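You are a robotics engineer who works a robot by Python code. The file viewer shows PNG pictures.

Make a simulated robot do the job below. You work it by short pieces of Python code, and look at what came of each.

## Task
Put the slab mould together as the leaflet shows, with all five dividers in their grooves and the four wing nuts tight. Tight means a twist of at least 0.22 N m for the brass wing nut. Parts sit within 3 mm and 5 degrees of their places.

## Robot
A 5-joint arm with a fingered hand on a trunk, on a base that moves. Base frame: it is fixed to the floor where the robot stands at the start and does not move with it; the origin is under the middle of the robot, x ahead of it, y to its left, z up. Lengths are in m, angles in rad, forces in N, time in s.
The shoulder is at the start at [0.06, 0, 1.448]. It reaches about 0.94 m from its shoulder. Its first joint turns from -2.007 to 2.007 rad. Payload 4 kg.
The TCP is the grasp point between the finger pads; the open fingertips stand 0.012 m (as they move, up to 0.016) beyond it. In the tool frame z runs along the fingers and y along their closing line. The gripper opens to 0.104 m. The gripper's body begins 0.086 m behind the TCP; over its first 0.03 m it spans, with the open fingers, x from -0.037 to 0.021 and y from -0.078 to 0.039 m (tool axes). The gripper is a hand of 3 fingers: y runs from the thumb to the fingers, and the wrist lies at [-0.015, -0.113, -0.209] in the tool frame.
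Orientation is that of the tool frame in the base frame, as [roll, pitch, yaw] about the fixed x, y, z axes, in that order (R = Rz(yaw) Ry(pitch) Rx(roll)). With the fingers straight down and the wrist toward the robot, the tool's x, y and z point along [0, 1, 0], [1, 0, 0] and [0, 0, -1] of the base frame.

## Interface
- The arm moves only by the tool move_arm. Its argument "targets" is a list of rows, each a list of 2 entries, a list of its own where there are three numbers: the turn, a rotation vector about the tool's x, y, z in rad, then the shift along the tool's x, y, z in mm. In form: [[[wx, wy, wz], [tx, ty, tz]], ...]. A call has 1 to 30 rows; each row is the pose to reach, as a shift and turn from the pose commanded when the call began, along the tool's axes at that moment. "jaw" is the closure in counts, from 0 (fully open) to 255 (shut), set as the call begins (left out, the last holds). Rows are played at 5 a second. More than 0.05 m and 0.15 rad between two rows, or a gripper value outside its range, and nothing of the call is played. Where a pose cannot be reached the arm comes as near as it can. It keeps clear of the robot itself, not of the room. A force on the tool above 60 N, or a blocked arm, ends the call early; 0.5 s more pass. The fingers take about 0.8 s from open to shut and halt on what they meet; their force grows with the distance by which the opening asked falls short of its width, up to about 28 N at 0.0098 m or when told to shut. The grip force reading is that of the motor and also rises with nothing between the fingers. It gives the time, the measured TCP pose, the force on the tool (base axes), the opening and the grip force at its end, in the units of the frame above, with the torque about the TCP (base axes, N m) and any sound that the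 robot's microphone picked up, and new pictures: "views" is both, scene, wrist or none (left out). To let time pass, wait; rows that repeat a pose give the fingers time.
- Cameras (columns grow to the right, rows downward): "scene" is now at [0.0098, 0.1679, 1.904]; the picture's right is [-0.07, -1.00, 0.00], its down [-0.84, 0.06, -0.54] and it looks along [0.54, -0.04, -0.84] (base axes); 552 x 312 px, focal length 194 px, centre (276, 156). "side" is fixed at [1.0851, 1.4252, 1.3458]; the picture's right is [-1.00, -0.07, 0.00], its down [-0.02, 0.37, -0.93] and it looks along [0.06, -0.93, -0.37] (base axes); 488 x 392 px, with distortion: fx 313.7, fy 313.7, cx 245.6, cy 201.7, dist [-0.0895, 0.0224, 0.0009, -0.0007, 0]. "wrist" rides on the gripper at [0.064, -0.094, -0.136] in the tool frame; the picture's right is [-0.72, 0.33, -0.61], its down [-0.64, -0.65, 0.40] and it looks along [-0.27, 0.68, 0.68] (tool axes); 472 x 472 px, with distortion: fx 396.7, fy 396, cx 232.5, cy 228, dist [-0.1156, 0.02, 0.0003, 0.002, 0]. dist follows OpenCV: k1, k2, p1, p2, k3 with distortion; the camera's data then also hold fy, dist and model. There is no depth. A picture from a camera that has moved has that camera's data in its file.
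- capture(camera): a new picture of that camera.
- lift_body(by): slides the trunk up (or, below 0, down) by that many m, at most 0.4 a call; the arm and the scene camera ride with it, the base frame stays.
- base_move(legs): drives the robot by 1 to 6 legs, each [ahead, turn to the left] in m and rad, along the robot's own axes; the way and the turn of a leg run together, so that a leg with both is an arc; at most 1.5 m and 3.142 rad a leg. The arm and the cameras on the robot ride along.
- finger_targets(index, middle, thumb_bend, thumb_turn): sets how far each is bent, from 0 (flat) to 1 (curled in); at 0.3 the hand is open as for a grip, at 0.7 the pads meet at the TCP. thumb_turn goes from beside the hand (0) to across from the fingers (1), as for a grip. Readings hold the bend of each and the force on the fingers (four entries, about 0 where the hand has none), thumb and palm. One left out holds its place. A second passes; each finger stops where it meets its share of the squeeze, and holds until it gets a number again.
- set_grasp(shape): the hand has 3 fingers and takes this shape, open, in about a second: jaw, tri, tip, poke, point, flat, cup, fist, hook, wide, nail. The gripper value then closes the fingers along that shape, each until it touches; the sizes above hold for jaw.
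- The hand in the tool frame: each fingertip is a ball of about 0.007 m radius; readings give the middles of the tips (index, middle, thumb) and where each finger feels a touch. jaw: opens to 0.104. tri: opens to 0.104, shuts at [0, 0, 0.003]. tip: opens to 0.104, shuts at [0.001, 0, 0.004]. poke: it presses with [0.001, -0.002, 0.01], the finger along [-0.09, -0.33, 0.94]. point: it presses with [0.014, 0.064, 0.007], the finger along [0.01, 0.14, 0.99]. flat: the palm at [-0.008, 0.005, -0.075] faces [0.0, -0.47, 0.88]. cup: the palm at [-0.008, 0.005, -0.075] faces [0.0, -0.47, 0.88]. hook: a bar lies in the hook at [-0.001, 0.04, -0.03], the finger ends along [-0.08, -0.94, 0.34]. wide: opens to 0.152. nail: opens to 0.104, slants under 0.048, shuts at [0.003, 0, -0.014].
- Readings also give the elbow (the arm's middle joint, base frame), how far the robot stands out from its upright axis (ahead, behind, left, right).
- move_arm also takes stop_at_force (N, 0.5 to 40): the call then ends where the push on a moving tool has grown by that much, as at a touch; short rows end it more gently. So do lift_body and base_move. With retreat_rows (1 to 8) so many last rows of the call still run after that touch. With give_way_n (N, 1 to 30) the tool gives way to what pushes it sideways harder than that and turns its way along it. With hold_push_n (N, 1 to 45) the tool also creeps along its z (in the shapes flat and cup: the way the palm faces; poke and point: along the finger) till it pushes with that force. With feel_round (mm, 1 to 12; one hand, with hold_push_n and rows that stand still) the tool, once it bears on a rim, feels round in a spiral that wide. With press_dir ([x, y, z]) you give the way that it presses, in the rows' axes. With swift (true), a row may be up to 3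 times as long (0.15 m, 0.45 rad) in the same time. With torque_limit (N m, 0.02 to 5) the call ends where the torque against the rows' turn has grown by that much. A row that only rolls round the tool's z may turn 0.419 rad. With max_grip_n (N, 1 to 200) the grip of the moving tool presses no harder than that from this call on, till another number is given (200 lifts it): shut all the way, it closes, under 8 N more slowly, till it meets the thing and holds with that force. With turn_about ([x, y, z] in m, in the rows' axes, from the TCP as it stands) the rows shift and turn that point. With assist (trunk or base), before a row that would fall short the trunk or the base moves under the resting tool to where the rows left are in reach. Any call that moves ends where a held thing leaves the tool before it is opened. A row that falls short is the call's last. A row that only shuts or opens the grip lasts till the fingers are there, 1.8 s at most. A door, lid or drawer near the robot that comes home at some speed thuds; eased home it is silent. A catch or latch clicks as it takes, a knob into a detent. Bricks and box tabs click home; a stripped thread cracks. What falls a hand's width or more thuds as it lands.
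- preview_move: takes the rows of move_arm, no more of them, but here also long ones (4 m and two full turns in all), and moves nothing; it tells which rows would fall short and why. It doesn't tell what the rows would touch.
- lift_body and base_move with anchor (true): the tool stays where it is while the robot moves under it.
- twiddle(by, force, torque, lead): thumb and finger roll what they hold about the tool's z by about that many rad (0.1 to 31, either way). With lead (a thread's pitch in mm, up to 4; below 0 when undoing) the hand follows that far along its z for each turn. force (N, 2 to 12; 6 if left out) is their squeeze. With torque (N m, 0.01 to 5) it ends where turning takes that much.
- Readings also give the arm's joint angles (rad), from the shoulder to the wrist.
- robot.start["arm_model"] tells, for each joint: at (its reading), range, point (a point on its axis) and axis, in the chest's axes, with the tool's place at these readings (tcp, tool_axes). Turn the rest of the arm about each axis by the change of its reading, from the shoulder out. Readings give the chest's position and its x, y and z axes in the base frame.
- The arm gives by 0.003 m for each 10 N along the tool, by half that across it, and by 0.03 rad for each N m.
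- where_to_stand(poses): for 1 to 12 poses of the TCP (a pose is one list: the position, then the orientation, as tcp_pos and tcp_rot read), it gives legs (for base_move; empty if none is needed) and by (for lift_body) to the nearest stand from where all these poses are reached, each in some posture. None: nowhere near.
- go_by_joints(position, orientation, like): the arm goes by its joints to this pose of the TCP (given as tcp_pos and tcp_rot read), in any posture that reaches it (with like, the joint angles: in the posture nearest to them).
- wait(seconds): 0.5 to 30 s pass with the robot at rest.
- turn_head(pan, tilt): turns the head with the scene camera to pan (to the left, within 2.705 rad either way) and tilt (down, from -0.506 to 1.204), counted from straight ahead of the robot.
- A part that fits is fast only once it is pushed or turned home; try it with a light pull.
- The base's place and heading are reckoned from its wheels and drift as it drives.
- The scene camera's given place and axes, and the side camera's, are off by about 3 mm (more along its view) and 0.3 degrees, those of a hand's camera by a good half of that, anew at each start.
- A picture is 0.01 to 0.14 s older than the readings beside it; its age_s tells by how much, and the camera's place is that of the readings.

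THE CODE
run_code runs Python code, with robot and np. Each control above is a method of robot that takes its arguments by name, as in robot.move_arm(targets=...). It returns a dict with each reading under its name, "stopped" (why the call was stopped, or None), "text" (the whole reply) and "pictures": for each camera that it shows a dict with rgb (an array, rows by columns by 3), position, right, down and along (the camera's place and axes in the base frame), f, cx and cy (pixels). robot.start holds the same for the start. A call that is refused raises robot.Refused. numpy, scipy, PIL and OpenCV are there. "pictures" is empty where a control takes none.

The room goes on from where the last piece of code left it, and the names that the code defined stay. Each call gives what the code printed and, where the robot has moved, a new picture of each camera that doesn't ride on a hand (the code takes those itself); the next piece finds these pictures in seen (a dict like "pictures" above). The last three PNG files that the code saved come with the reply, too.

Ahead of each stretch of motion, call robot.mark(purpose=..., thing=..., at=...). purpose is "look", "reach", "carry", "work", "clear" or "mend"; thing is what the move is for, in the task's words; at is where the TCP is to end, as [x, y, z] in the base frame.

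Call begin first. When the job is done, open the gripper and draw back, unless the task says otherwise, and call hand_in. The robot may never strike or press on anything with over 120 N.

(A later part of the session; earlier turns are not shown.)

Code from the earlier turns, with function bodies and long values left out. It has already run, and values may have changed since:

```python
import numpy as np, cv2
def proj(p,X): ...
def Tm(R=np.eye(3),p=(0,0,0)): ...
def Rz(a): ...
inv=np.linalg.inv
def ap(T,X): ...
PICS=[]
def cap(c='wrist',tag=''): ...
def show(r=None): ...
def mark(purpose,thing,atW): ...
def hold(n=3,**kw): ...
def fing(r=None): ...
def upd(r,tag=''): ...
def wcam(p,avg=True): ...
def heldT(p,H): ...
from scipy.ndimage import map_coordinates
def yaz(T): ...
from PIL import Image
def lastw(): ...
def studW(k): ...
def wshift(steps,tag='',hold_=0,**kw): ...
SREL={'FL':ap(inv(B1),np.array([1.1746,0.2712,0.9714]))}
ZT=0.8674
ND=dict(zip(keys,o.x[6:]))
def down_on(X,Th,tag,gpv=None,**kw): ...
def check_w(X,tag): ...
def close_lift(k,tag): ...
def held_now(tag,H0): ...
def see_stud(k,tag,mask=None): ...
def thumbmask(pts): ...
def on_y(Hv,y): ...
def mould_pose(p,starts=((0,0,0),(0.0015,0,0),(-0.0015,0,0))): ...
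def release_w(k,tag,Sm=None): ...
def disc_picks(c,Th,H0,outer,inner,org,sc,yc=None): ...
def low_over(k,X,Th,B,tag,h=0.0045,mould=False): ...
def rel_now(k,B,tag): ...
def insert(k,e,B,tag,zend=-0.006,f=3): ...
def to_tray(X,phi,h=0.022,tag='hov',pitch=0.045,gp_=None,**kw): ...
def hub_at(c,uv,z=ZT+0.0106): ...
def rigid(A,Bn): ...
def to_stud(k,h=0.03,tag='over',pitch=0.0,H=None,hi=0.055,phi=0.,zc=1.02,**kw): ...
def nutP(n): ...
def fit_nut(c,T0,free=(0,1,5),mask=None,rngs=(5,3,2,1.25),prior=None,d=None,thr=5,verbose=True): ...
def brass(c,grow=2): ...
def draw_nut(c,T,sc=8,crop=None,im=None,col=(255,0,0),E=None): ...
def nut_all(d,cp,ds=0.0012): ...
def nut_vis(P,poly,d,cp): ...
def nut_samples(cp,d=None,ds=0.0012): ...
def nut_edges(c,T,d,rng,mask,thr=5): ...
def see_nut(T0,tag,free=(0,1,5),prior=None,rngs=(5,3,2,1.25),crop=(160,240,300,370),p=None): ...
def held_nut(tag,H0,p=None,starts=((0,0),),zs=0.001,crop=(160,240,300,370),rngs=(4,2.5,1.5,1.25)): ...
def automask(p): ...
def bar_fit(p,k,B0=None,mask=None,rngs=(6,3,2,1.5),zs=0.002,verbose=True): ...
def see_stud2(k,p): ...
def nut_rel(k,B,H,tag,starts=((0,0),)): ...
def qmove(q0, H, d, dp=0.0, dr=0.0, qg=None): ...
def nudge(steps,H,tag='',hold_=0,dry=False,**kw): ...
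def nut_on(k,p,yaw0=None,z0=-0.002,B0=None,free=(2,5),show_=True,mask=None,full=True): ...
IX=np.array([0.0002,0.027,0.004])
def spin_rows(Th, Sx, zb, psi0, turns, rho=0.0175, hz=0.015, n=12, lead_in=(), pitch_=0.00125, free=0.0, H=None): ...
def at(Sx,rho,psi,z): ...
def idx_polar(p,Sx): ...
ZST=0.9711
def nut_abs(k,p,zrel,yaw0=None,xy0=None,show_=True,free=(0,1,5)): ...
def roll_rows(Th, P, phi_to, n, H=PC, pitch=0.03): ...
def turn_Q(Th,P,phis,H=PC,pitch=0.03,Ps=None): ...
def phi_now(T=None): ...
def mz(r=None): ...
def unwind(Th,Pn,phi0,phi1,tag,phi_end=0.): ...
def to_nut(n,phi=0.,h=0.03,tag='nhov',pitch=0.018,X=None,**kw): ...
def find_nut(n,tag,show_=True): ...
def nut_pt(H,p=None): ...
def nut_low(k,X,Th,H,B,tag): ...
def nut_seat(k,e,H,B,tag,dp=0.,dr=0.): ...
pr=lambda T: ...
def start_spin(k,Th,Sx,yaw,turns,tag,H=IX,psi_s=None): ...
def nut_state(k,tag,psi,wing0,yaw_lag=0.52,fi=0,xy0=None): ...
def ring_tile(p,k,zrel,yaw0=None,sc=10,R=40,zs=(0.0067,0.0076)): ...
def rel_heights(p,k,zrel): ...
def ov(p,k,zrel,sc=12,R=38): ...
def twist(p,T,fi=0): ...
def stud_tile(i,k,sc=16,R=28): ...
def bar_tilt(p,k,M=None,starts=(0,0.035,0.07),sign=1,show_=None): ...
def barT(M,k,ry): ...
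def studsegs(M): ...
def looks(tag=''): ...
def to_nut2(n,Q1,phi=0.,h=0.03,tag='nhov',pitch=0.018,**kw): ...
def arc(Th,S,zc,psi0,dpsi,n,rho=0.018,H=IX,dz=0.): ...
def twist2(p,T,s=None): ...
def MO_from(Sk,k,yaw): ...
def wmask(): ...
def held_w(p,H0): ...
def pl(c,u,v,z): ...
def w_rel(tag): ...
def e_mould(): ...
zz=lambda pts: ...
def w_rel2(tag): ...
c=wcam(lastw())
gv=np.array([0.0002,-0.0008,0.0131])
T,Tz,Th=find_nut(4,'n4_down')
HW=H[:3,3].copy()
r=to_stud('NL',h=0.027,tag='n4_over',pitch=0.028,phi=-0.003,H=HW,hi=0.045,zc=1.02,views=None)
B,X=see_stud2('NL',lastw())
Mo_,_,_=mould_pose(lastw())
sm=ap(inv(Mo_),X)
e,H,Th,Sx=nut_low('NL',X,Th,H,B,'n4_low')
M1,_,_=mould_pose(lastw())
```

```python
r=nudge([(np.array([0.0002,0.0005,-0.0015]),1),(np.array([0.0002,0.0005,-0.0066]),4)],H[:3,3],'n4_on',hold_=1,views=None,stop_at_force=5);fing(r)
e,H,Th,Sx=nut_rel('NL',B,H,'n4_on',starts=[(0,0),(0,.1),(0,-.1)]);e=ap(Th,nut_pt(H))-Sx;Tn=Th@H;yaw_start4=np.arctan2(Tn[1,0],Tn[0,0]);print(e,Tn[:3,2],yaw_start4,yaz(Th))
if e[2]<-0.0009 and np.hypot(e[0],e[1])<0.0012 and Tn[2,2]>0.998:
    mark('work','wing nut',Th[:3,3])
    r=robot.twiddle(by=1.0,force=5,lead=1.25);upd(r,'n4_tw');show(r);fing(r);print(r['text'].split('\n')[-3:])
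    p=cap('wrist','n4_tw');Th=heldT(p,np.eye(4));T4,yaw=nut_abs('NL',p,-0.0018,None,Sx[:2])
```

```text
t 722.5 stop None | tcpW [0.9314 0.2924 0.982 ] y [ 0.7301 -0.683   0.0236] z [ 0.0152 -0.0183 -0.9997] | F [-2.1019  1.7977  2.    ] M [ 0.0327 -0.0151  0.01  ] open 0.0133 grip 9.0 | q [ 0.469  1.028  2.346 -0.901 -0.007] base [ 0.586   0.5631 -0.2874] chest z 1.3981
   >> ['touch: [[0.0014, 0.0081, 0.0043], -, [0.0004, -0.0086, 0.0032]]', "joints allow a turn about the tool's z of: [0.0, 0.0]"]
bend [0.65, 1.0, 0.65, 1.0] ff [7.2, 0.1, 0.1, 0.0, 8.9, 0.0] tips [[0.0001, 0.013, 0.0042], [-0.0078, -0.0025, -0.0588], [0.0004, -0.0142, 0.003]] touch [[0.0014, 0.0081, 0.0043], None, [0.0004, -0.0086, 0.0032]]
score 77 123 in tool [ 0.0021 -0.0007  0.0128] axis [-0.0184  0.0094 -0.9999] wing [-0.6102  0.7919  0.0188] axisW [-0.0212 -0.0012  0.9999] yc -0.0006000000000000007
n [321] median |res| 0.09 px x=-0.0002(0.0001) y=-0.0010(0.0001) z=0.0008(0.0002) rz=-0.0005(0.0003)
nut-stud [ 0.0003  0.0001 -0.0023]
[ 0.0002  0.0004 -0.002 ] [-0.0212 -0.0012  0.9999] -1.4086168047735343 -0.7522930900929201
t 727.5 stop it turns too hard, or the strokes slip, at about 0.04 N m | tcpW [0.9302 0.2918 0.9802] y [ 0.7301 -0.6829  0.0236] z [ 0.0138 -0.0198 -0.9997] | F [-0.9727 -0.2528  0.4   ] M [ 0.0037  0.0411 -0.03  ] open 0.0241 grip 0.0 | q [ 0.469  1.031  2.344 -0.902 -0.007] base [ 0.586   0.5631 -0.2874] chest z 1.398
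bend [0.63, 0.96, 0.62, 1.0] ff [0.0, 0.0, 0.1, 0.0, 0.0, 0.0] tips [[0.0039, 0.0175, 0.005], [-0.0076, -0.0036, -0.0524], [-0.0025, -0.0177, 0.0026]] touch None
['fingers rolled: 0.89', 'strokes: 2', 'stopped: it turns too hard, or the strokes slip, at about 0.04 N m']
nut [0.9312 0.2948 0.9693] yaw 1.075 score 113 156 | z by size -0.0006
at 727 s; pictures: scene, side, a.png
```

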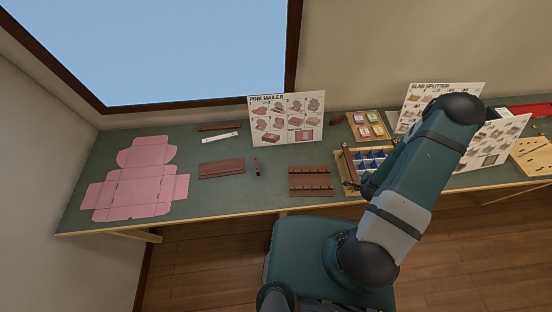

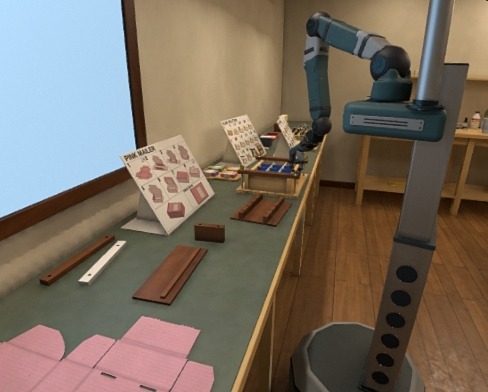

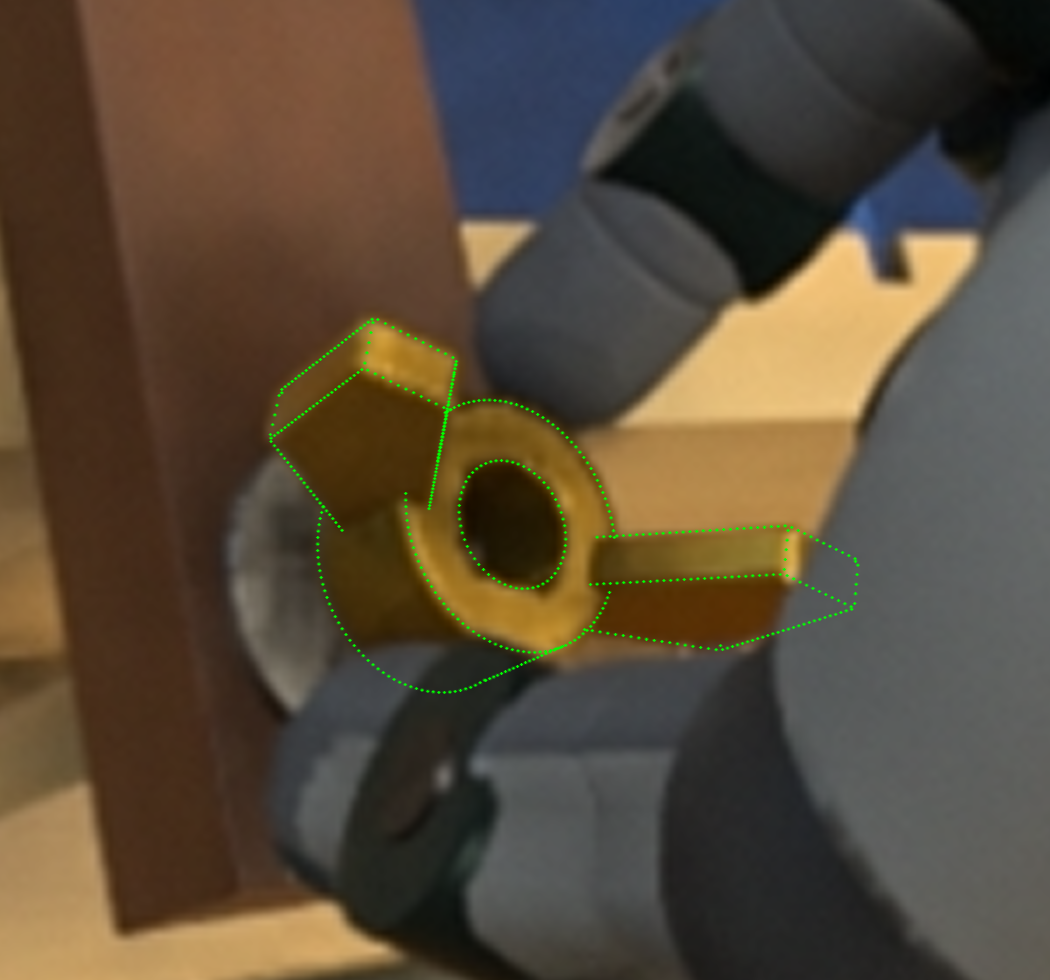

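```python
Sx4=np.r_[T4[:2,3],T4[2,3]+0.0018]
psi,wing0=start_spin('NL',Th,Sx4,yaw,1.0,'n4_spin1',H=np.array([0,0.028,0.004]));print(psi,wing0)
T4,yaw,Th=nut_state('NL','n4_s1',psi,wing0,xy0=Sx4[:2]);twist(lastw(),T4) if lastw()['st'].get('touch') else 0;print(yaw_start4-yaw)
```

```text
t 730.6 stop None | tcpW [0.9197 0.2989 0.987 ] y [ 0.7266 -0.6863  0.0326] z [ 0.0189 -0.0275 -0.9994] | F [2.2546 1.7683 0.4   ] M [ 0.0114 -0.0083  0.07  ] open 0.0443 grip 0.1 | q [ 0.478  1.023  2.391 -0.949 -0.012] base [ 0.5862  0.563  -0.2874] chest z 1.398
   >> ['touch: [[-0.0042, 0.028, 0.0042], -, -]', "joints allow a turn about the tool's z of: [0.0, 0.0]"]
bend [0.51, 0.93, 0.54, 1.0] ff [2.0, 0.1, 0.1, 0.0, 0.0, 0.1] tips [[-0.0001, 0.0302, 0.0041], [-0.0082, -0.0041, -0.047], [-0.0003, -0.0289, 0.0027]] touch [[-0.0042, 0.028, 0.0042], None, None]
-7.434947210156899 -2.0664327059942265
nut [0.9321 0.2947 0.9682] yaw -1.449 score 109 159 | z by size -0.0004
turned 5.67 zrel -0.0029 finger rho 0.0195 psi-yaw 0.37 h 0.0156
contact r 0.0193 h 0.0154 F [2.3 1.8 0.4] ff [2.0, 0.1, 0.1, 0.0, 0.0, 0.1] twist 0.051
6.3233654452216665
at 731 s; pictures: scene, side, a.png
```

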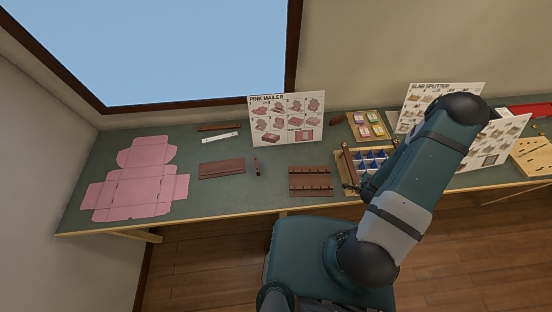

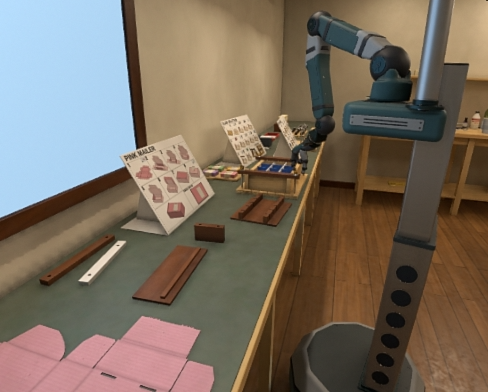

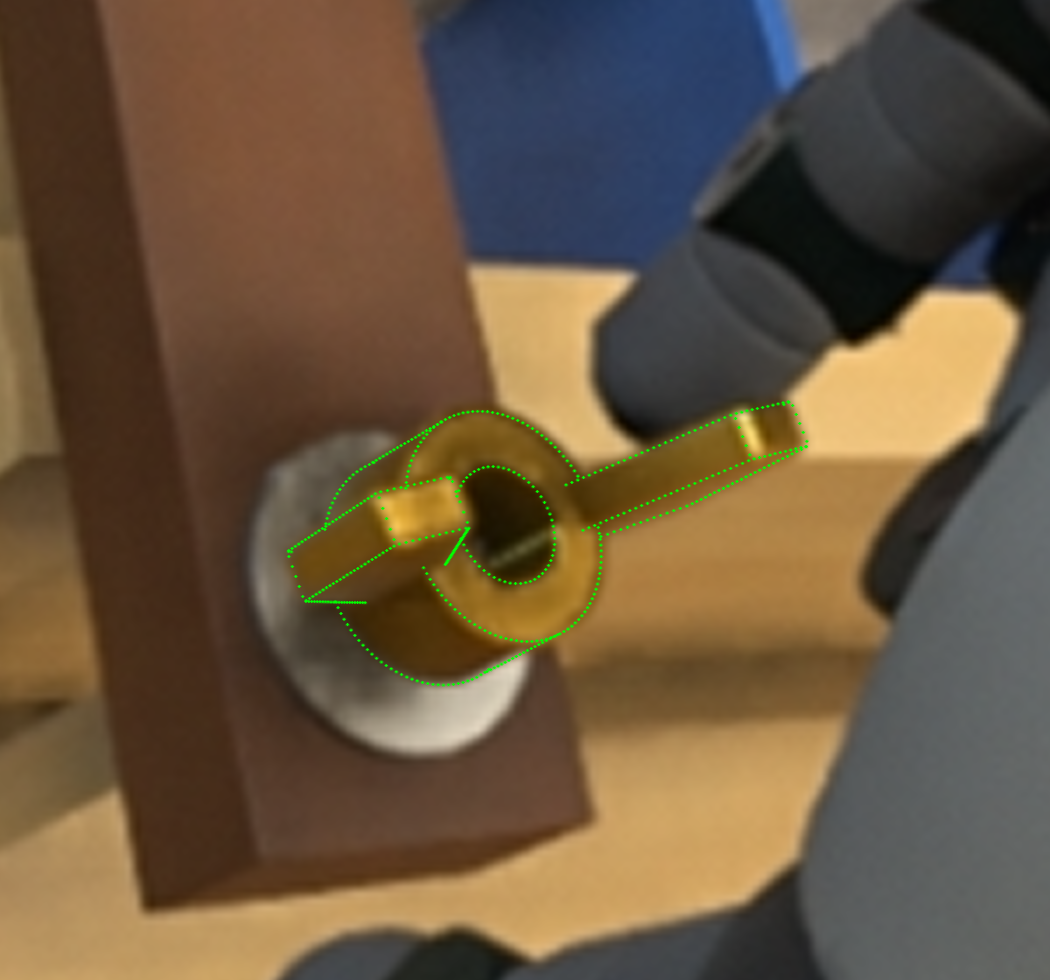

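```python
IX2=np.array([0,0.0282,0.004])
steps,psi=spin_rows(Th,np.r_[0.9317,0.2947,T4[2,3]],T4[2,3],psi,2.8,n=10,rho=0.0172,H=IX2)
r=nudge(steps,IX2,'n4_spin2',views=None);fing(r)
T4,yaw,Th=nut_state('NL','n4_s2',psi,wing0,xy0=T4[:2,3]);twist(lastw(),T4) if lastw()['st'].get('touch') else 0;print(psi,yaw,yaw_start4-yaw)
```

```text
t 737.2 stop None | tcpW [0.9267 0.3155 0.9832] y [ 0.7594 -0.6501  0.0266] z [ 0.0156 -0.0226 -0.9996] | F [-0.7187  2.0133 -0.2   ] M [-0.0244  0.0266  0.03  ] open 0.04 grip 0.1 | q [ 0.429  1.037  2.396 -0.965 -0.01 ] base [ 0.586   0.5631 -0.2874] chest z 1.398
   >> ['touch: [[-0.004, 0.0319, -0.0026], -, -]', "joints allow a turn about the tool's z of: [0.0, 0.0]"]
bend [0.56, 0.93, 0.54, 1.0] ff [2.0, 0.0, 0.0, 0.1, 0.0, 0.0] tips [[0.0009, 0.025, 0.0035], [-0.0082, -0.0041, -0.047], [-0.0003, -0.0289, 0.0027]] touch [[-0.004, 0.0319, -0.0026], None, None]
nut [0.9316 0.2946 0.9647] yaw -0.295 score 94 138 | z by size -0.0012
turned 23.36 zrel -0.0064 finger rho 0.0160 psi-yaw 0.66 h 0.0155
contact r 0.0171 h 0.0218 F [-0.7  2.  -0.2] ff [2.0, 0.0, 0.0, 0.1, 0.0, 0.0] twist 0.032
-25.02786607025974 -25.428100701694 24.019483896920466
at 738 s; pictures: scene, side, a.png
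```

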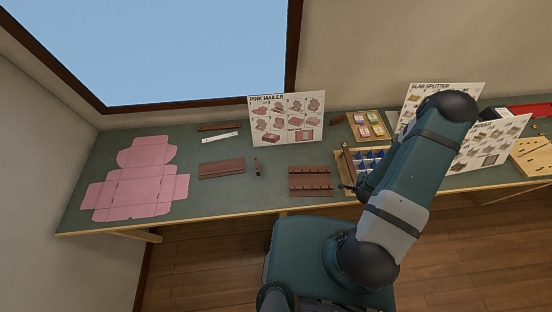

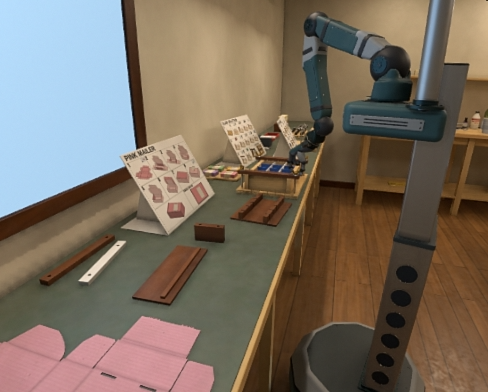

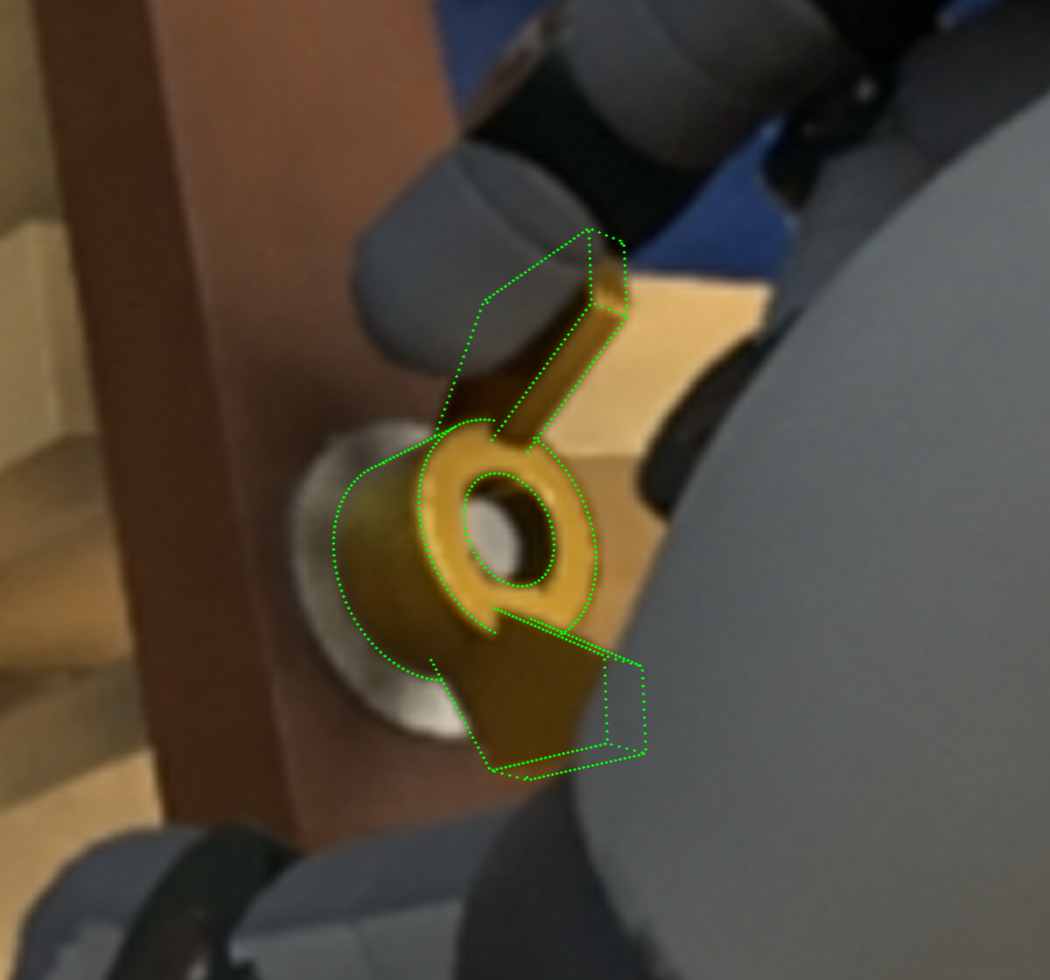

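```python
S4_=np.array([0.9317,0.2947,0.9645]);P_=ap(Th,IX)-T4[:3,3];a0=np.arctan2(P_[1],P_[0]);print(a0,np.hypot(*P_[:2]),P_[2])
r=nudge(arc(Th,np.r_[T4[:2,3],0.9645],0.9645+0.016,a0,1.25,6,rho=0.0168),IX,'n4_spin3',hold_=2,views=None);fing(r);psi-=1.25
T4,yaw,Th=nut_state('NL','n4_s3',psi,wing0,xy0=T4[:2,3],yaw_lag=0.35);twist(lastw(),T4) if lastw()['st'].get('touch') else 0;print(psi,yaw,yaw_start4-yaw)
```

```text
0.23323114687150484 0.016500721355745224 0.015014838150726573
t 739.6 stop None | tcpW [0.9209 0.298  0.9828] y [ 0.7265 -0.6864  0.0326] z [ 0.0196 -0.0267 -0.9995] | F [ 2.9244  1.3667 -0.8   ] M [ 0.0114 -0.0083  0.06  ] open 0.0422 grip 0.2 | q [ 0.476  1.033  2.381 -0.948 -0.009] base [ 0.5861  0.563  -0.2874] chest z 1.398
   >> ['mean force: [2.61, 1.29, -0.39]', 'touch: [[-0.0045, 0.0247, 0.0045], -, -]', "joints allow a turn about the tool's z of: [0.0, 0.0]"]
bend [0.53, 0.93, 0.54, 1.0] ff [2.3, 0.0, 0.0, 0.1, 0.0, 0.1] tips [[0.0002, 0.0281, 0.0046], [-0.0082, -0.0041, -0.047], [-0.0003, -0.0289, 0.0027]] touch [[-0.0045, 0.0247, 0.0045], None, None]
nut [0.9306 0.2949 0.9645] yaw -1.403 score 103 139 | z by size -0.0012
turned 24.47 zrel -0.0066 finger rho 0.0188 psi-yaw 0.40 h 0.0149
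contact r 0.0175 h 0.0149 F [ 2.9  1.4 -0.8] ff [2.3, 0.0, 0.0, 0.1, 0.0, 0.1] twist 0.056
-26.27786607025974 -26.536119321058976 25.127502516285443
at 740 s; pictures: scene, side, a.png
```

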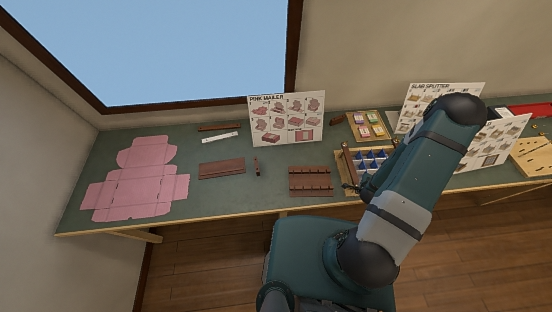

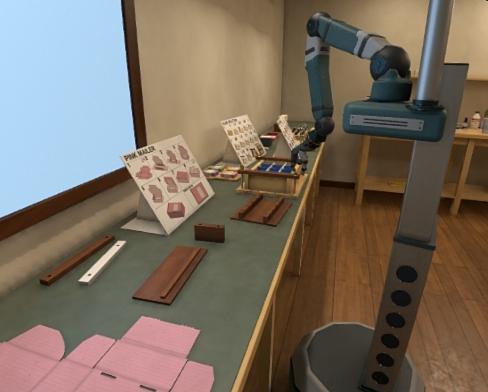

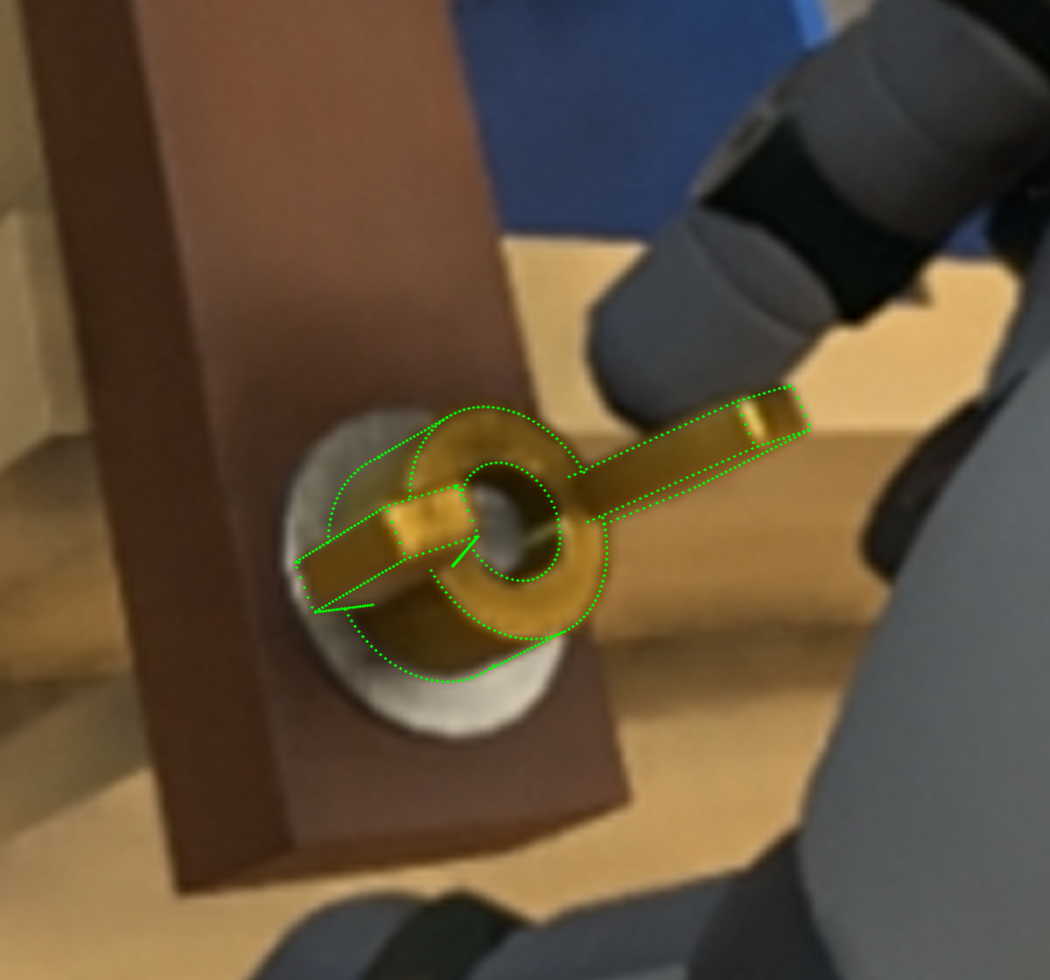

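```python
P_=ap(Th,IX)-T4[:3,3];a0=np.arctan2(P_[1],P_[0]);print(a0,np.hypot(*P_[:2]),P_[2])
r=nudge(arc(Th,np.r_[T4[:2,3],0.9645],0.9645+0.0165,a0,0.9,5,rho=0.0168,dz=0.001),IX,'n4_spin4',hold_=2,views=None);fing(r);psi-=0.9
T4,yaw,Th=nut_state('NL','n4_s4',psi,wing0,xy0=T4[:2,3],yaw_lag=0.3);twist(lastw(),T4) if lastw()['st'].get('touch') else 0;twist2(lastw(),T4,r);print(psi,yaw,yaw_start4-yaw)
```

```text
-1.0135105182477109 0.0177526479773159 0.015488140556119023
t 741.5 stop None | tcpW [0.9073 0.2975 0.9829] y [ 0.707  -0.7064  0.0346] z [ 0.0195 -0.0294 -0.9994] | F [ 3.6457 -1.9619  0.4   ] M [-0.0198 -0.0031  0.08  ] open 0.0419 grip 0.0 | q [ 0.506  1.038  2.407 -0.986 -0.01 ] base [ 0.5861  0.563  -0.2874] chest z 1.398
   >> ['mean force: [3.69, -1.92, 0.38]', 'touch: [[-0.0003, 0.0231, 0.0046], -, -]', "joints allow a turn about the tool's z of: [0.0, 0.0]"]
bend [0.54, 0.93, 0.54, 1.0] ff [4.4, 0.1, 0.1, 0.0, 0.1, 0.0] tips [[0.0002, 0.0281, 0.0046], [-0.0082, -0.0041, -0.047], [-0.0003, -0.0289, 0.0027]] touch [[-0.0003, 0.0231, 0.0046], None, None]
nut [0.9313 0.295  0.9644] yaw -2.256 score 118 177 | z by size -0.0005
turned 25.32 zrel -0.0067 finger rho 0.0182 psi-yaw 0.46 h 0.0158
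contact r 0.0166 h 0.0156 F [ 3.6 -2.   0.4] ff [4.4, 0.1, 0.1, 0.0, 0.1, 0.0] twist 0.069
twist by wrist torque 0.104
-27.17786607025974 -27.388322132246245 25.97970532747271
at 741 s; pictures: scene, side, a.png
```

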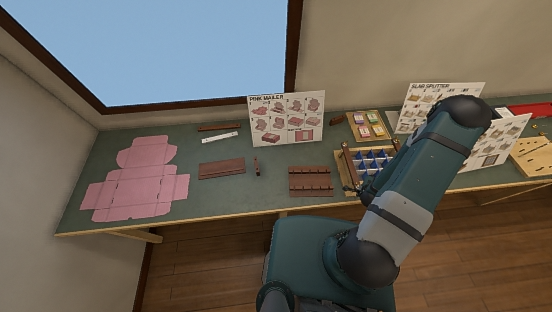

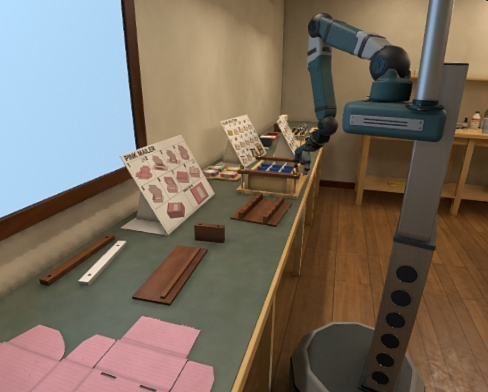

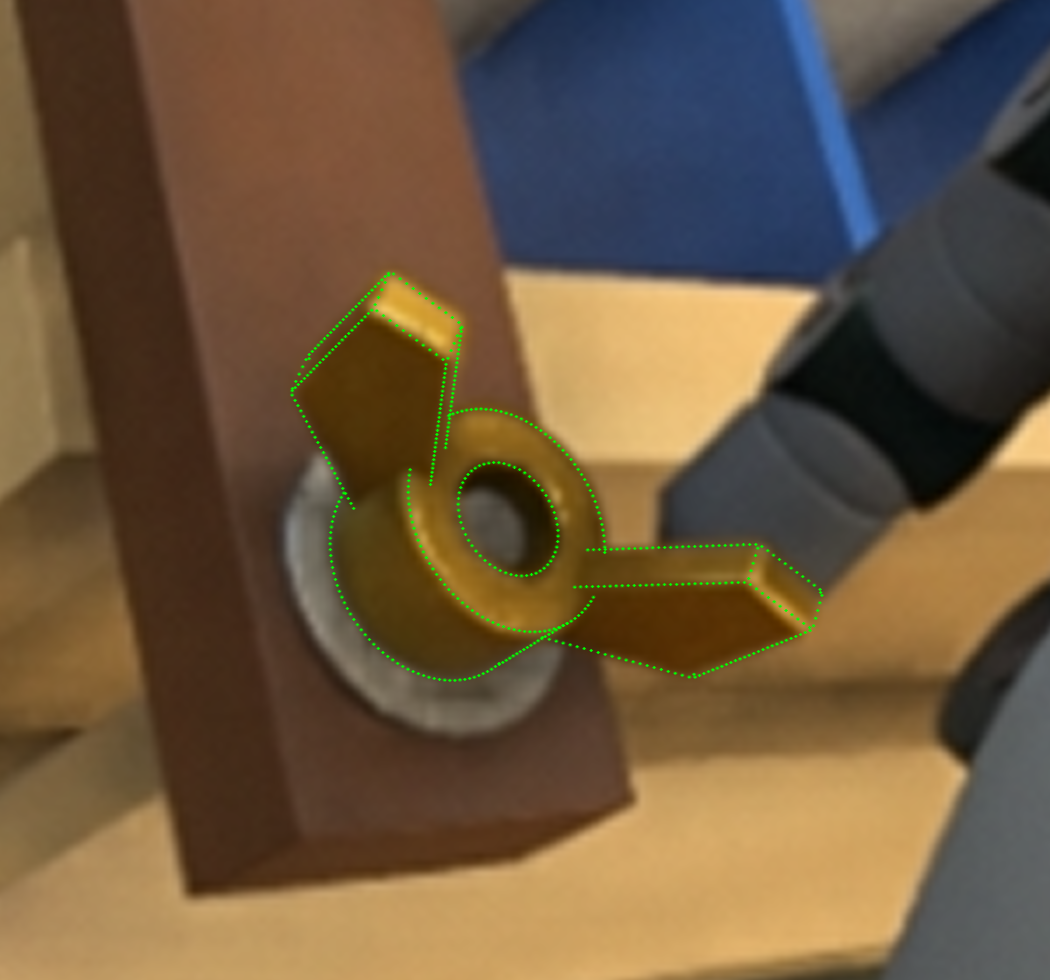

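```python
P_=ap(Th,IX)-T4[:3,3];a0=np.arctan2(P_[1],P_[0]);print(a0,np.hypot(*P_[:2]),P_[2])
r=nudge(arc(Th,np.r_[T4[:2,3],0.9644],0.9644+0.018,a0,0.75,5,rho=0.0178,dz=-0.001),IX,'n4_t1',hold_=3,views=None);fing(r);psi-=0.75
T4,yaw,Th=nut_state('NL','n4_t1',psi,wing0,xy0=T4[:2,3],yaw_lag=0.2);twist(lastw(),T4) if lastw()['st'].get('touch') else 0;twist2(lastw(),T4,r);print(psi,yaw,yaw_start4-yaw)
```

```text
-1.8515549135939924 0.017581245987942556 0.01632294868704398
t 743.3 stop None | tcpW [0.8979 0.3029 0.9859] y [ 0.6991 -0.7141  0.0366] z [ 0.0227 -0.0289 -0.9993] | F [ 5.305  -6.7637  0.    ] M [ 0.0145 -0.0281 -0.05  ] open 0.0414 grip 0.0 | q [ 0.515  1.038  2.44  -1.019 -0.007] base [ 0.5861  0.563  -0.2874] chest z 1.398
   >> ['mean force: [4.48, -6.44, 0.59]', 'touch: [[0.002, 0.025, 0.0036], -, -]', "joints allow a turn about the tool's z of: [0.0, 0.0]"]
bend [0.52, 0.93, 0.54, 1.0] ff [7.9, 0.0, 0.1, 0.0, 0.1, 0.1] tips [[0.0005, 0.0296, 0.0025], [-0.0082, -0.0041, -0.047], [-0.0003, -0.0289, 0.0027]] touch [[0.002, 0.025, 0.0036], None, None]
nut [0.9316 0.2942 0.9642] yaw -2.755 score 123 153 | z by size -0.0001
turned 25.82 zrel -0.0069 finger rho 0.0187 psi-yaw 0.41 h 0.0212
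contact r 0.0177 h 0.0199 F [ 5.3 -6.8  0. ] ff [7.9, 0.0, 0.1, 0.0, 0.1, 0.1] twist 0.151
twist by wrist torque 0.103
-27.92786607025974 -27.887566284314097 26.478949479540564
at 743 s; pictures: scene, side, a.png
```

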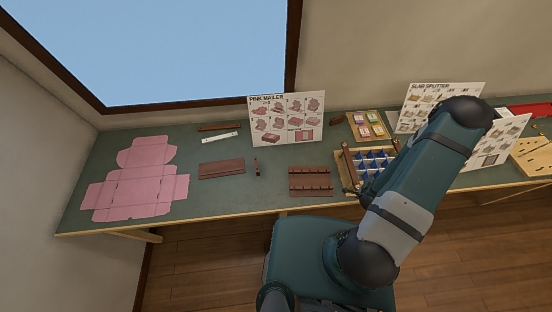

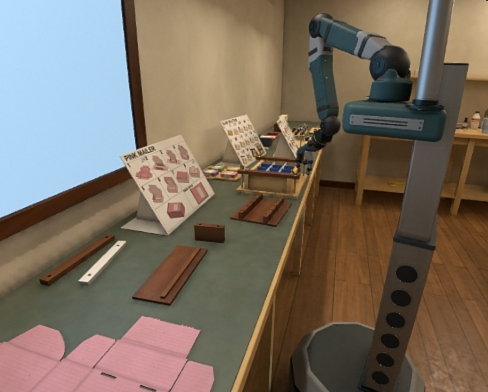

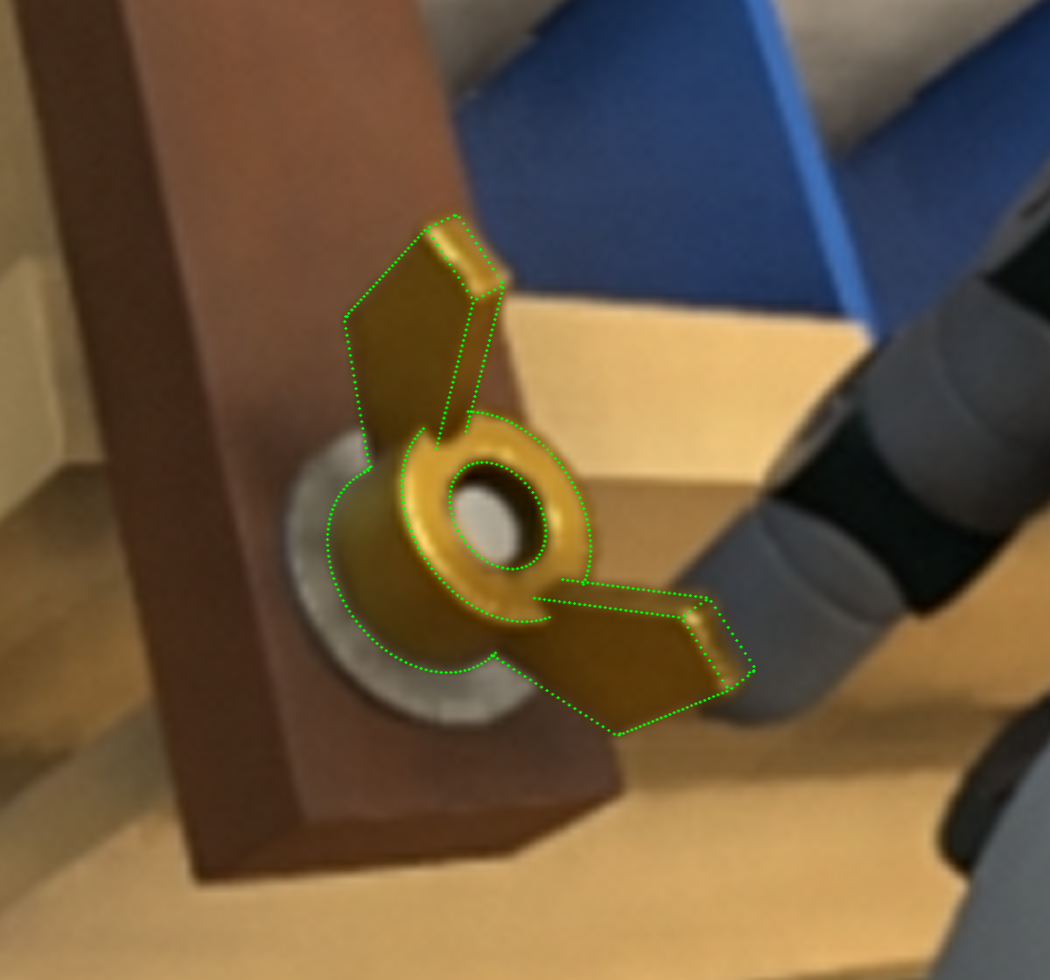

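```python
import io,contextlib
def depth(p,k,xy,yaw0,zrel=-0.0068,dbg=None):
    with contextlib.redirect_stdout(io.StringIO()): T,yw=nut_abs(k,p,zrel,yaw0,xy,show_=False)
    c=wcam(p);S=T[:3,3];d=S[:2]-c['position'][:2];a0=np.arctan2(d[1],d[0]);im=c['rgb'].astype(np.float32);bl=im[...,2]
    # refine the nut's place on the top rim of the hub and bore only
    zs=np.arange(0.0055,0.0098,0.00005);out=[]
    for a in a0+np.linspace(-0.7,0.7,9):
        X=S+np.c_[0.003*np.cos(a)+0*zs,0.003*np.sin(a)+0*zs,zs];uv=proj(c,X);v=map_coordinates(bl,[uv[:,1],uv[:,0]],order=3);g=-np.gradient(v);j=np.argmax(g[3:-3])+3;out.append((zs[j],g[j]))
    out=np.array(out)
    # the bore's far rim, for reference
    rs=np.arange(0.003,0.0056,0.00005);ref=[]
    for a in a0+np.linspace(-0.7,0.7,9):
        X=S+np.c_[rs*np.cos(a),rs*np.sin(a),0*rs+ND['h']];uv=proj(c,X);v=map_coordinates(im[...,0],[uv[:,1],uv[:,0]],order=3);g=np.gradient(v);j=np.argmax(g[3:-3])+3;ref.append(rs[j])
    el=np.arctan2(c['position'][2]-S[2],np.linalg.norm(d));corr=(np.median(ref)-ND['ri'])*np.tan(el)
    return np.median(out[:,0]),np.median(out[:,1]),np.std(out[:,0]),corr,yw
def PT(t): return [q for q in PICS if q['tag']==t and q['rgb'].shape[0]==472][-1]
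rows=[('n1_spin2','FL',(1.1754,0.2711),0.347,25.5),('n1_spin4','FL',(1.1741,0.2719),2.45,29.7),('n1_off','FL',(1.1737,0.2732),2.46,29.7),('fl_hov','FL',(1.1716,0.2801),-0.667,29.7),('fl_b1','FL',(1.1704,0.2803),-0.103,29.14),('fl_b2','FL',(1.1709,0.2805),2.176,23.7),
('fr_s2','FR',(1.1672,-0.0155),0.58,24.8),('fr_s3','FR',(1.167,-0.0163),0.253,25.1),('fr_p1','FR',(1.167,-0.0163),0.15,25.21),('fr_p2','FR',(1.1668,-0.0153),0.066,25.29),('fr_p4','FR',(1.1672,-0.0093),0.02,25.34),('fr_p5','FR',(1.168,-0.0099),-0.03,25.385),
('n3_s2','NR',(0.924,-0.0055),-0.717,24.16),('n3_s4','NR',(0.9237,-0.0068),-2.25,25.7),('n3_t1','NR',(0.9237,-0.0048),-2.727,26.17),('n3_t2','NR',(0.9226,-0.0054),-3.066,26.51),('n3_t3','NR',(0.9209,-0.0028),3.02,26.71),('n3_t4','NR',(0.9217,-0.001),2.87,26.86),('n3_t5','NR',(0.9204,-0.0008),2.72,27.01),('n3_t6','NR',(0.9181,0.0075),2.7,27.01),
('n4_s2','NL',(0.9316,0.2946),-0.295,24.02),('n4_s4','NL',(0.9313,0.295),-2.256,25.98),('n4_t1','NL',(0.9316,0.2942),-2.755,26.48)]
for t,k,xy,y0,n in rows:
    z,g,s,corr,yw=depth(PT(t),k,xy,y0);print('%-9s %s turned %.2f  depth %.2f  (rim-corrected %.2f)  minus thread %.2f %.2f | grad %.1f sd %.2f'%(t,k,n,z*1e3,(z-corr)*1e3,z*1e3-n*0.199,(z-corr)*1e3-n*0.199,g,s*1e3))
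```

```text
n1_spin2  FL turned 25.50  depth 7.50  (rim-corrected 7.34)  minus thread 2.43 2.27 | grad 1.9 sd 0.08
n1_spin4  FL turned 29.70  depth 8.20  (rim-corrected 8.08)  minus thread 2.29 2.17 | grad 3.5 sd 0.12
n1_off    FL turned 29.70  depth 8.20  (rim-corrected 7.92)  minus thread 2.29 2.01 | grad 3.9 sd 0.05
fl_hov    FL turned 29.70  depth 8.40  (rim-corrected 8.27)  minus thread 2.49 2.36 | grad 2.6 sd 0.41
fl_b1     FL turned 29.14  depth 8.05  (rim-corrected 7.98)  minus thread 2.25 2.18 | grad 3.7 sd 0.07
fl_b2     FL turned 23.70  depth 7.35  (rim-corrected 7.17)  minus thread 2.63 2.45 | grad 1.7 sd 0.15
fr_s2     FR turned 24.80  depth 7.15  (rim-corrected 7.20)  minus thread 2.21 2.26 | grad 1.4 sd 0.09
fr_s3     FR turned 25.10  depth 7.30  (rim-corrected 7.24)  minus thread 2.31 2.25 | grad 2.0 sd 0.05
fr_p1     FR turned 25.21  depth 7.40  (rim-corrected 7.24)  minus thread 2.38 2.22 | grad 2.3 sd 0.10
fr_p2     FR turned 25.29  depth 7.40  (rim-corrected 7.29)  minus thread 2.37 2.26 | grad 2.7 sd 0.05
fr_p4     FR turned 25.34  depth 7.55  (rim-corrected 7.35)  minus thread 2.51 2.30 | grad 3.1 sd 0.06
fr_p5     FR turned 25.39  depth 7.40  (rim-corrected 7.20)  minus thread 2.35 2.15 | grad 3.0 sd 0.07
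n3_s2     NR turned 24.16  depth 7.20  (rim-corrected 7.09)  minus thread 2.39 2.28 | grad 3.9 sd 0.09
n3_s4     NR turned 25.70  depth 7.35  (rim-corrected 7.11)  minus thread 2.24 2.00 | grad 1.3 sd 0.13
n3_t1     NR turned 26.17  depth 7.55  (rim-corrected 7.38)  minus thread 2.34 2.17 | grad 7.0 sd 0.07
n3_t2     NR turned 26.51  depth 7.65  (rim-corrected 7.43)  minus thread 2.37 2.15 | grad 6.2 sd 0.04
n3_t3     NR turned 26.71  depth 7.75  (rim-corrected 7.54)  minus thread 2.43 2.22 | grad 6.7 sd 0.04
n3_t4     NR turned 26.86  depth 7.75  (rim-corrected 7.44)  minus thread 2.40 2.10 | grad 6.2 sd 0.08
n3_t5     NR turned 27.01  depth 7.85  (rim-corrected 7.70)  minus thread 2.48 2.32 | grad 5.5 sd 0.02
n3_t6     NR turned 27.01  depth 7.75  (rim-corrected 7.49)  minus thread 2.38 2.11 | grad 6.3 sd 0.03
n4_s2     NL turned 24.02  depth 7.15  (rim-corrected 6.93)  minus thread 2.37 2.15 | grad 4.6 sd 0.06
n4_s4     NL turned 25.98  depth 7.45  (rim-corrected 7.39)  minus thread 2.28 2.22 | grad 2.2 sd 0.08
n4_t1     NL turned 26.48  depth 7.80  (rim-corrected 7.52)  minus thread 2.53 2.25 | grad 5.2 sd 0.06
at 743 s; pictures: none, as the robot has not moved
```

```python
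P_=ap(Th,IX)-T4[:3,3];a0=np.arctan2(P_[1],P_[0]);print(a0,np.hypot(*P_[:2]),P_[2])
r=nudge(arc(Th,np.r_[T4[:2,3],0.9642],ap(Th,IX)[2],a0,0.33,4,rho=0.0165,dz=-0.0045),IX,'n4_t2',hold_=3,views=None);fing(r);psi-=0.33
T4,yaw,Th=nut_state('NL','n4_t2',psi,wing0,xy0=T4[:2,3],yaw_lag=0.05);twist(lastw(),T4) if lastw()['st'].get('touch') else 0;twist2(lastw(),T4,r);print(psi,yaw,yaw_start4-yaw)
```

```text
-2.476492546490736 0.019135950550089324 0.019586358616793254
t 744.9 stop None | tcpW [0.8977 0.3051 0.9836] y [ 0.7047 -0.7085  0.0386] z [ 0.0251 -0.0295 -0.9993] | F [  2.4654 -12.5703   4.    ] M [-0.0964 -0.096  -0.19  ] open 0.0417 grip 0.0 | q [ 0.506  1.051  2.442 -1.037 -0.007] base [ 0.586   0.5631 -0.2874] chest z 1.4002
   >> ['mean force: [0.86, -12.17, 4.85]', 'touch: [[0.0017, 0.0248, 0.0037], -, -]', "joints allow a turn about the tool's z of: [0.0, 0.0]"]
bend [0.53, 0.93, 0.54, 1.0] ff [12.4, 0.0, 0.0, 0.1, 0.1, 0.1] tips [[-0.0011, 0.028, 0.004], [-0.0082, -0.0041, -0.047], [-0.0003, -0.0289, 0.0027]] touch [[0.0017, 0.0248, 0.0037], None, None]
nut [0.9314 0.2953 0.9642] yaw -3.018 score 121 156 | z by size 0.0000
turned 26.08 zrel -0.0069 finger rho 0.0185 psi-yaw 0.47 h 0.0164
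contact r 0.0168 h 0.0166 F [  2.5 -12.6   4. ] ff [12.4, 0.0, 0.0, 0.1, 0.1, 0.1] twist 0.211
twist by wrist torque 0.191
-28.257866070259738 -28.15055618693618 26.741939382162645
at 745 s; pictures: scene, side, a.png
```

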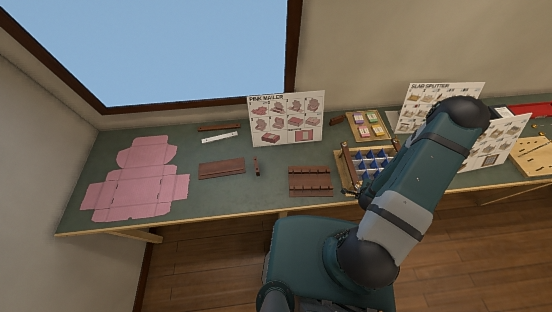

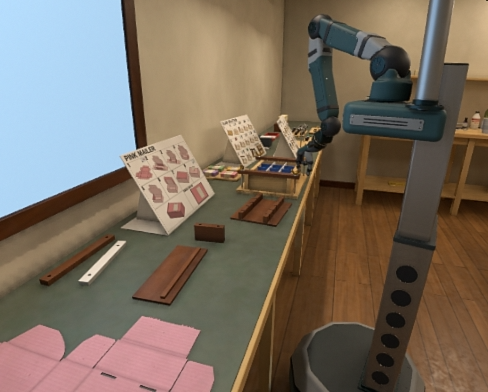

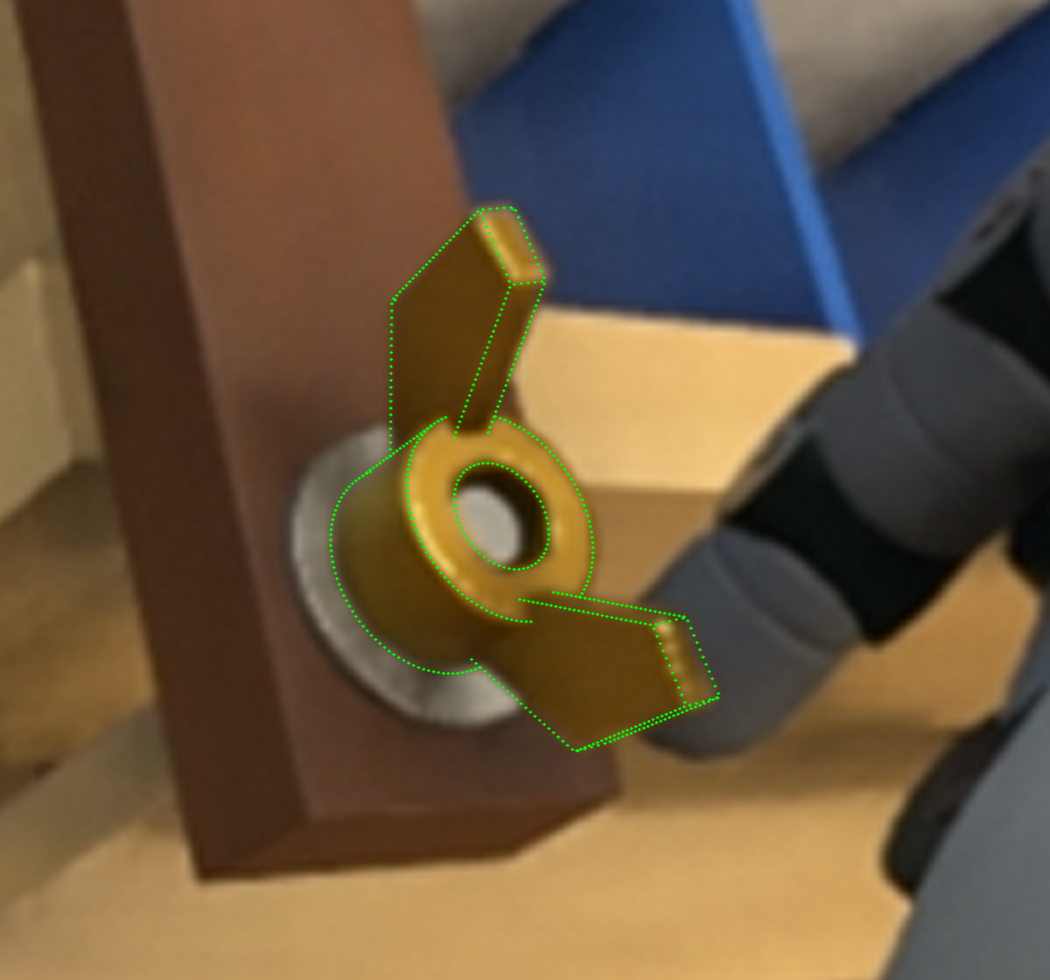

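```python
def go_on(k,T,Th,da,dz,rho,tag,n=4):
    P_=ap(Th,IX)-T[:3,3];a0=np.arctan2(P_[1],P_[0]);r0=np.hypot(*P_[:2]);P0=ap(Th,IX);print('a0 %.2f rho %.4f h %.4f'%(a0,r0,P_[2]))
    steps=[(at(T[:3,3],r0+(rho-r0)*i/n,a0-da*i/n,P0[2]+dz*min(1,(i+0.7)/n))-P0,1) for i in range(1,n+1)]
    r=nudge(steps,IX,tag,hold_=3,views=None);fing(r)
    y0=np.arctan2(T[1,0],T[0,0]);p=cap('wrist',tag);Th=heldT(p,np.eye(4));best=None
    tang=np.array([np.sin(y0),-np.cos(y0)])*np.sign(np.cos(a0-y0))
    c=wcam(p);mk=~brass(c,1)
    for s in (0,0.003,0.006):
        for dy in (0,-0.5*da,-da):
            o=fit_nut(c,Tm(Rz(y0+dy),np.r_[T[:2,3]+s*tang,T[2,3]]),mask=mk,verbose=False)
            if best is None or o[1]>best[1]: best=o
    T2_,yw=nut_abs(k,p,T[2,3]-ZST,np.arctan2(best[0][1,0],best[0][0,0]),best[0][:2,3]);print('turned by %.3f, shifted'%((y0-yw+np.pi/2)%np.pi-np.pi/2),(T2_[:2,3]-T[:2,3]).round(4))
    if p['st'].get('touch'): twist(p,T2_)
    twist2(p,T2_,r);return T2_,yw,Th
T4,yaw,Th=go_on('NL',T4,Th,0.32,-0.0045,0.0175,'n4_t3')
```

```text
a0 -2.62 rho 0.0175 h 0.0164
t 746.5 stop None | tcpW [0.8957 0.3083 0.9804] y [ 0.7039 -0.7091  0.0426] z [ 0.0286 -0.0316 -0.9991] | F [  2.3872 -15.3151   6.    ] M [-0.1328 -0.1219 -0.29  ] open 0.0415 grip 0.1 | q [ 0.506  1.07   2.445 -1.061 -0.003] base [ 0.5861  0.563  -0.2874] chest z 1.4002
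   >> ['mean force: [-0.18, -15.99, 6.37]', 'touch: [[0.0032, 0.0261, 0.0039], -, -]', "joints allow a turn about the tool's z of: [0.0, 0.0]"]
bend [0.53, 0.93, 0.54, 1.0] ff [15.5, 0.0, 0.0, 0.0, 0.1, 0.0] tips [[0.0, 0.0285, 0.0038], [-0.0082, -0.0041, -0.047], [-0.0003, -0.0289, 0.0027]] touch [[0.0032, 0.0261, 0.0039], None, None]
nut [0.9326 0.295  0.9642] yaw 3.038 score 111 161 | z by size -0.0002
turned by 0.228, shifted [ 0.0011 -0.0003]
contact r 0.0171 h 0.0132 F [  2.4 -15.3   6. ] ff [15.5, 0.0, 0.0, 0.0, 0.1, 0.0] twist 0.264
twist by wrist torque 0.273
at 747 s; pictures: scene, side, a.png
```

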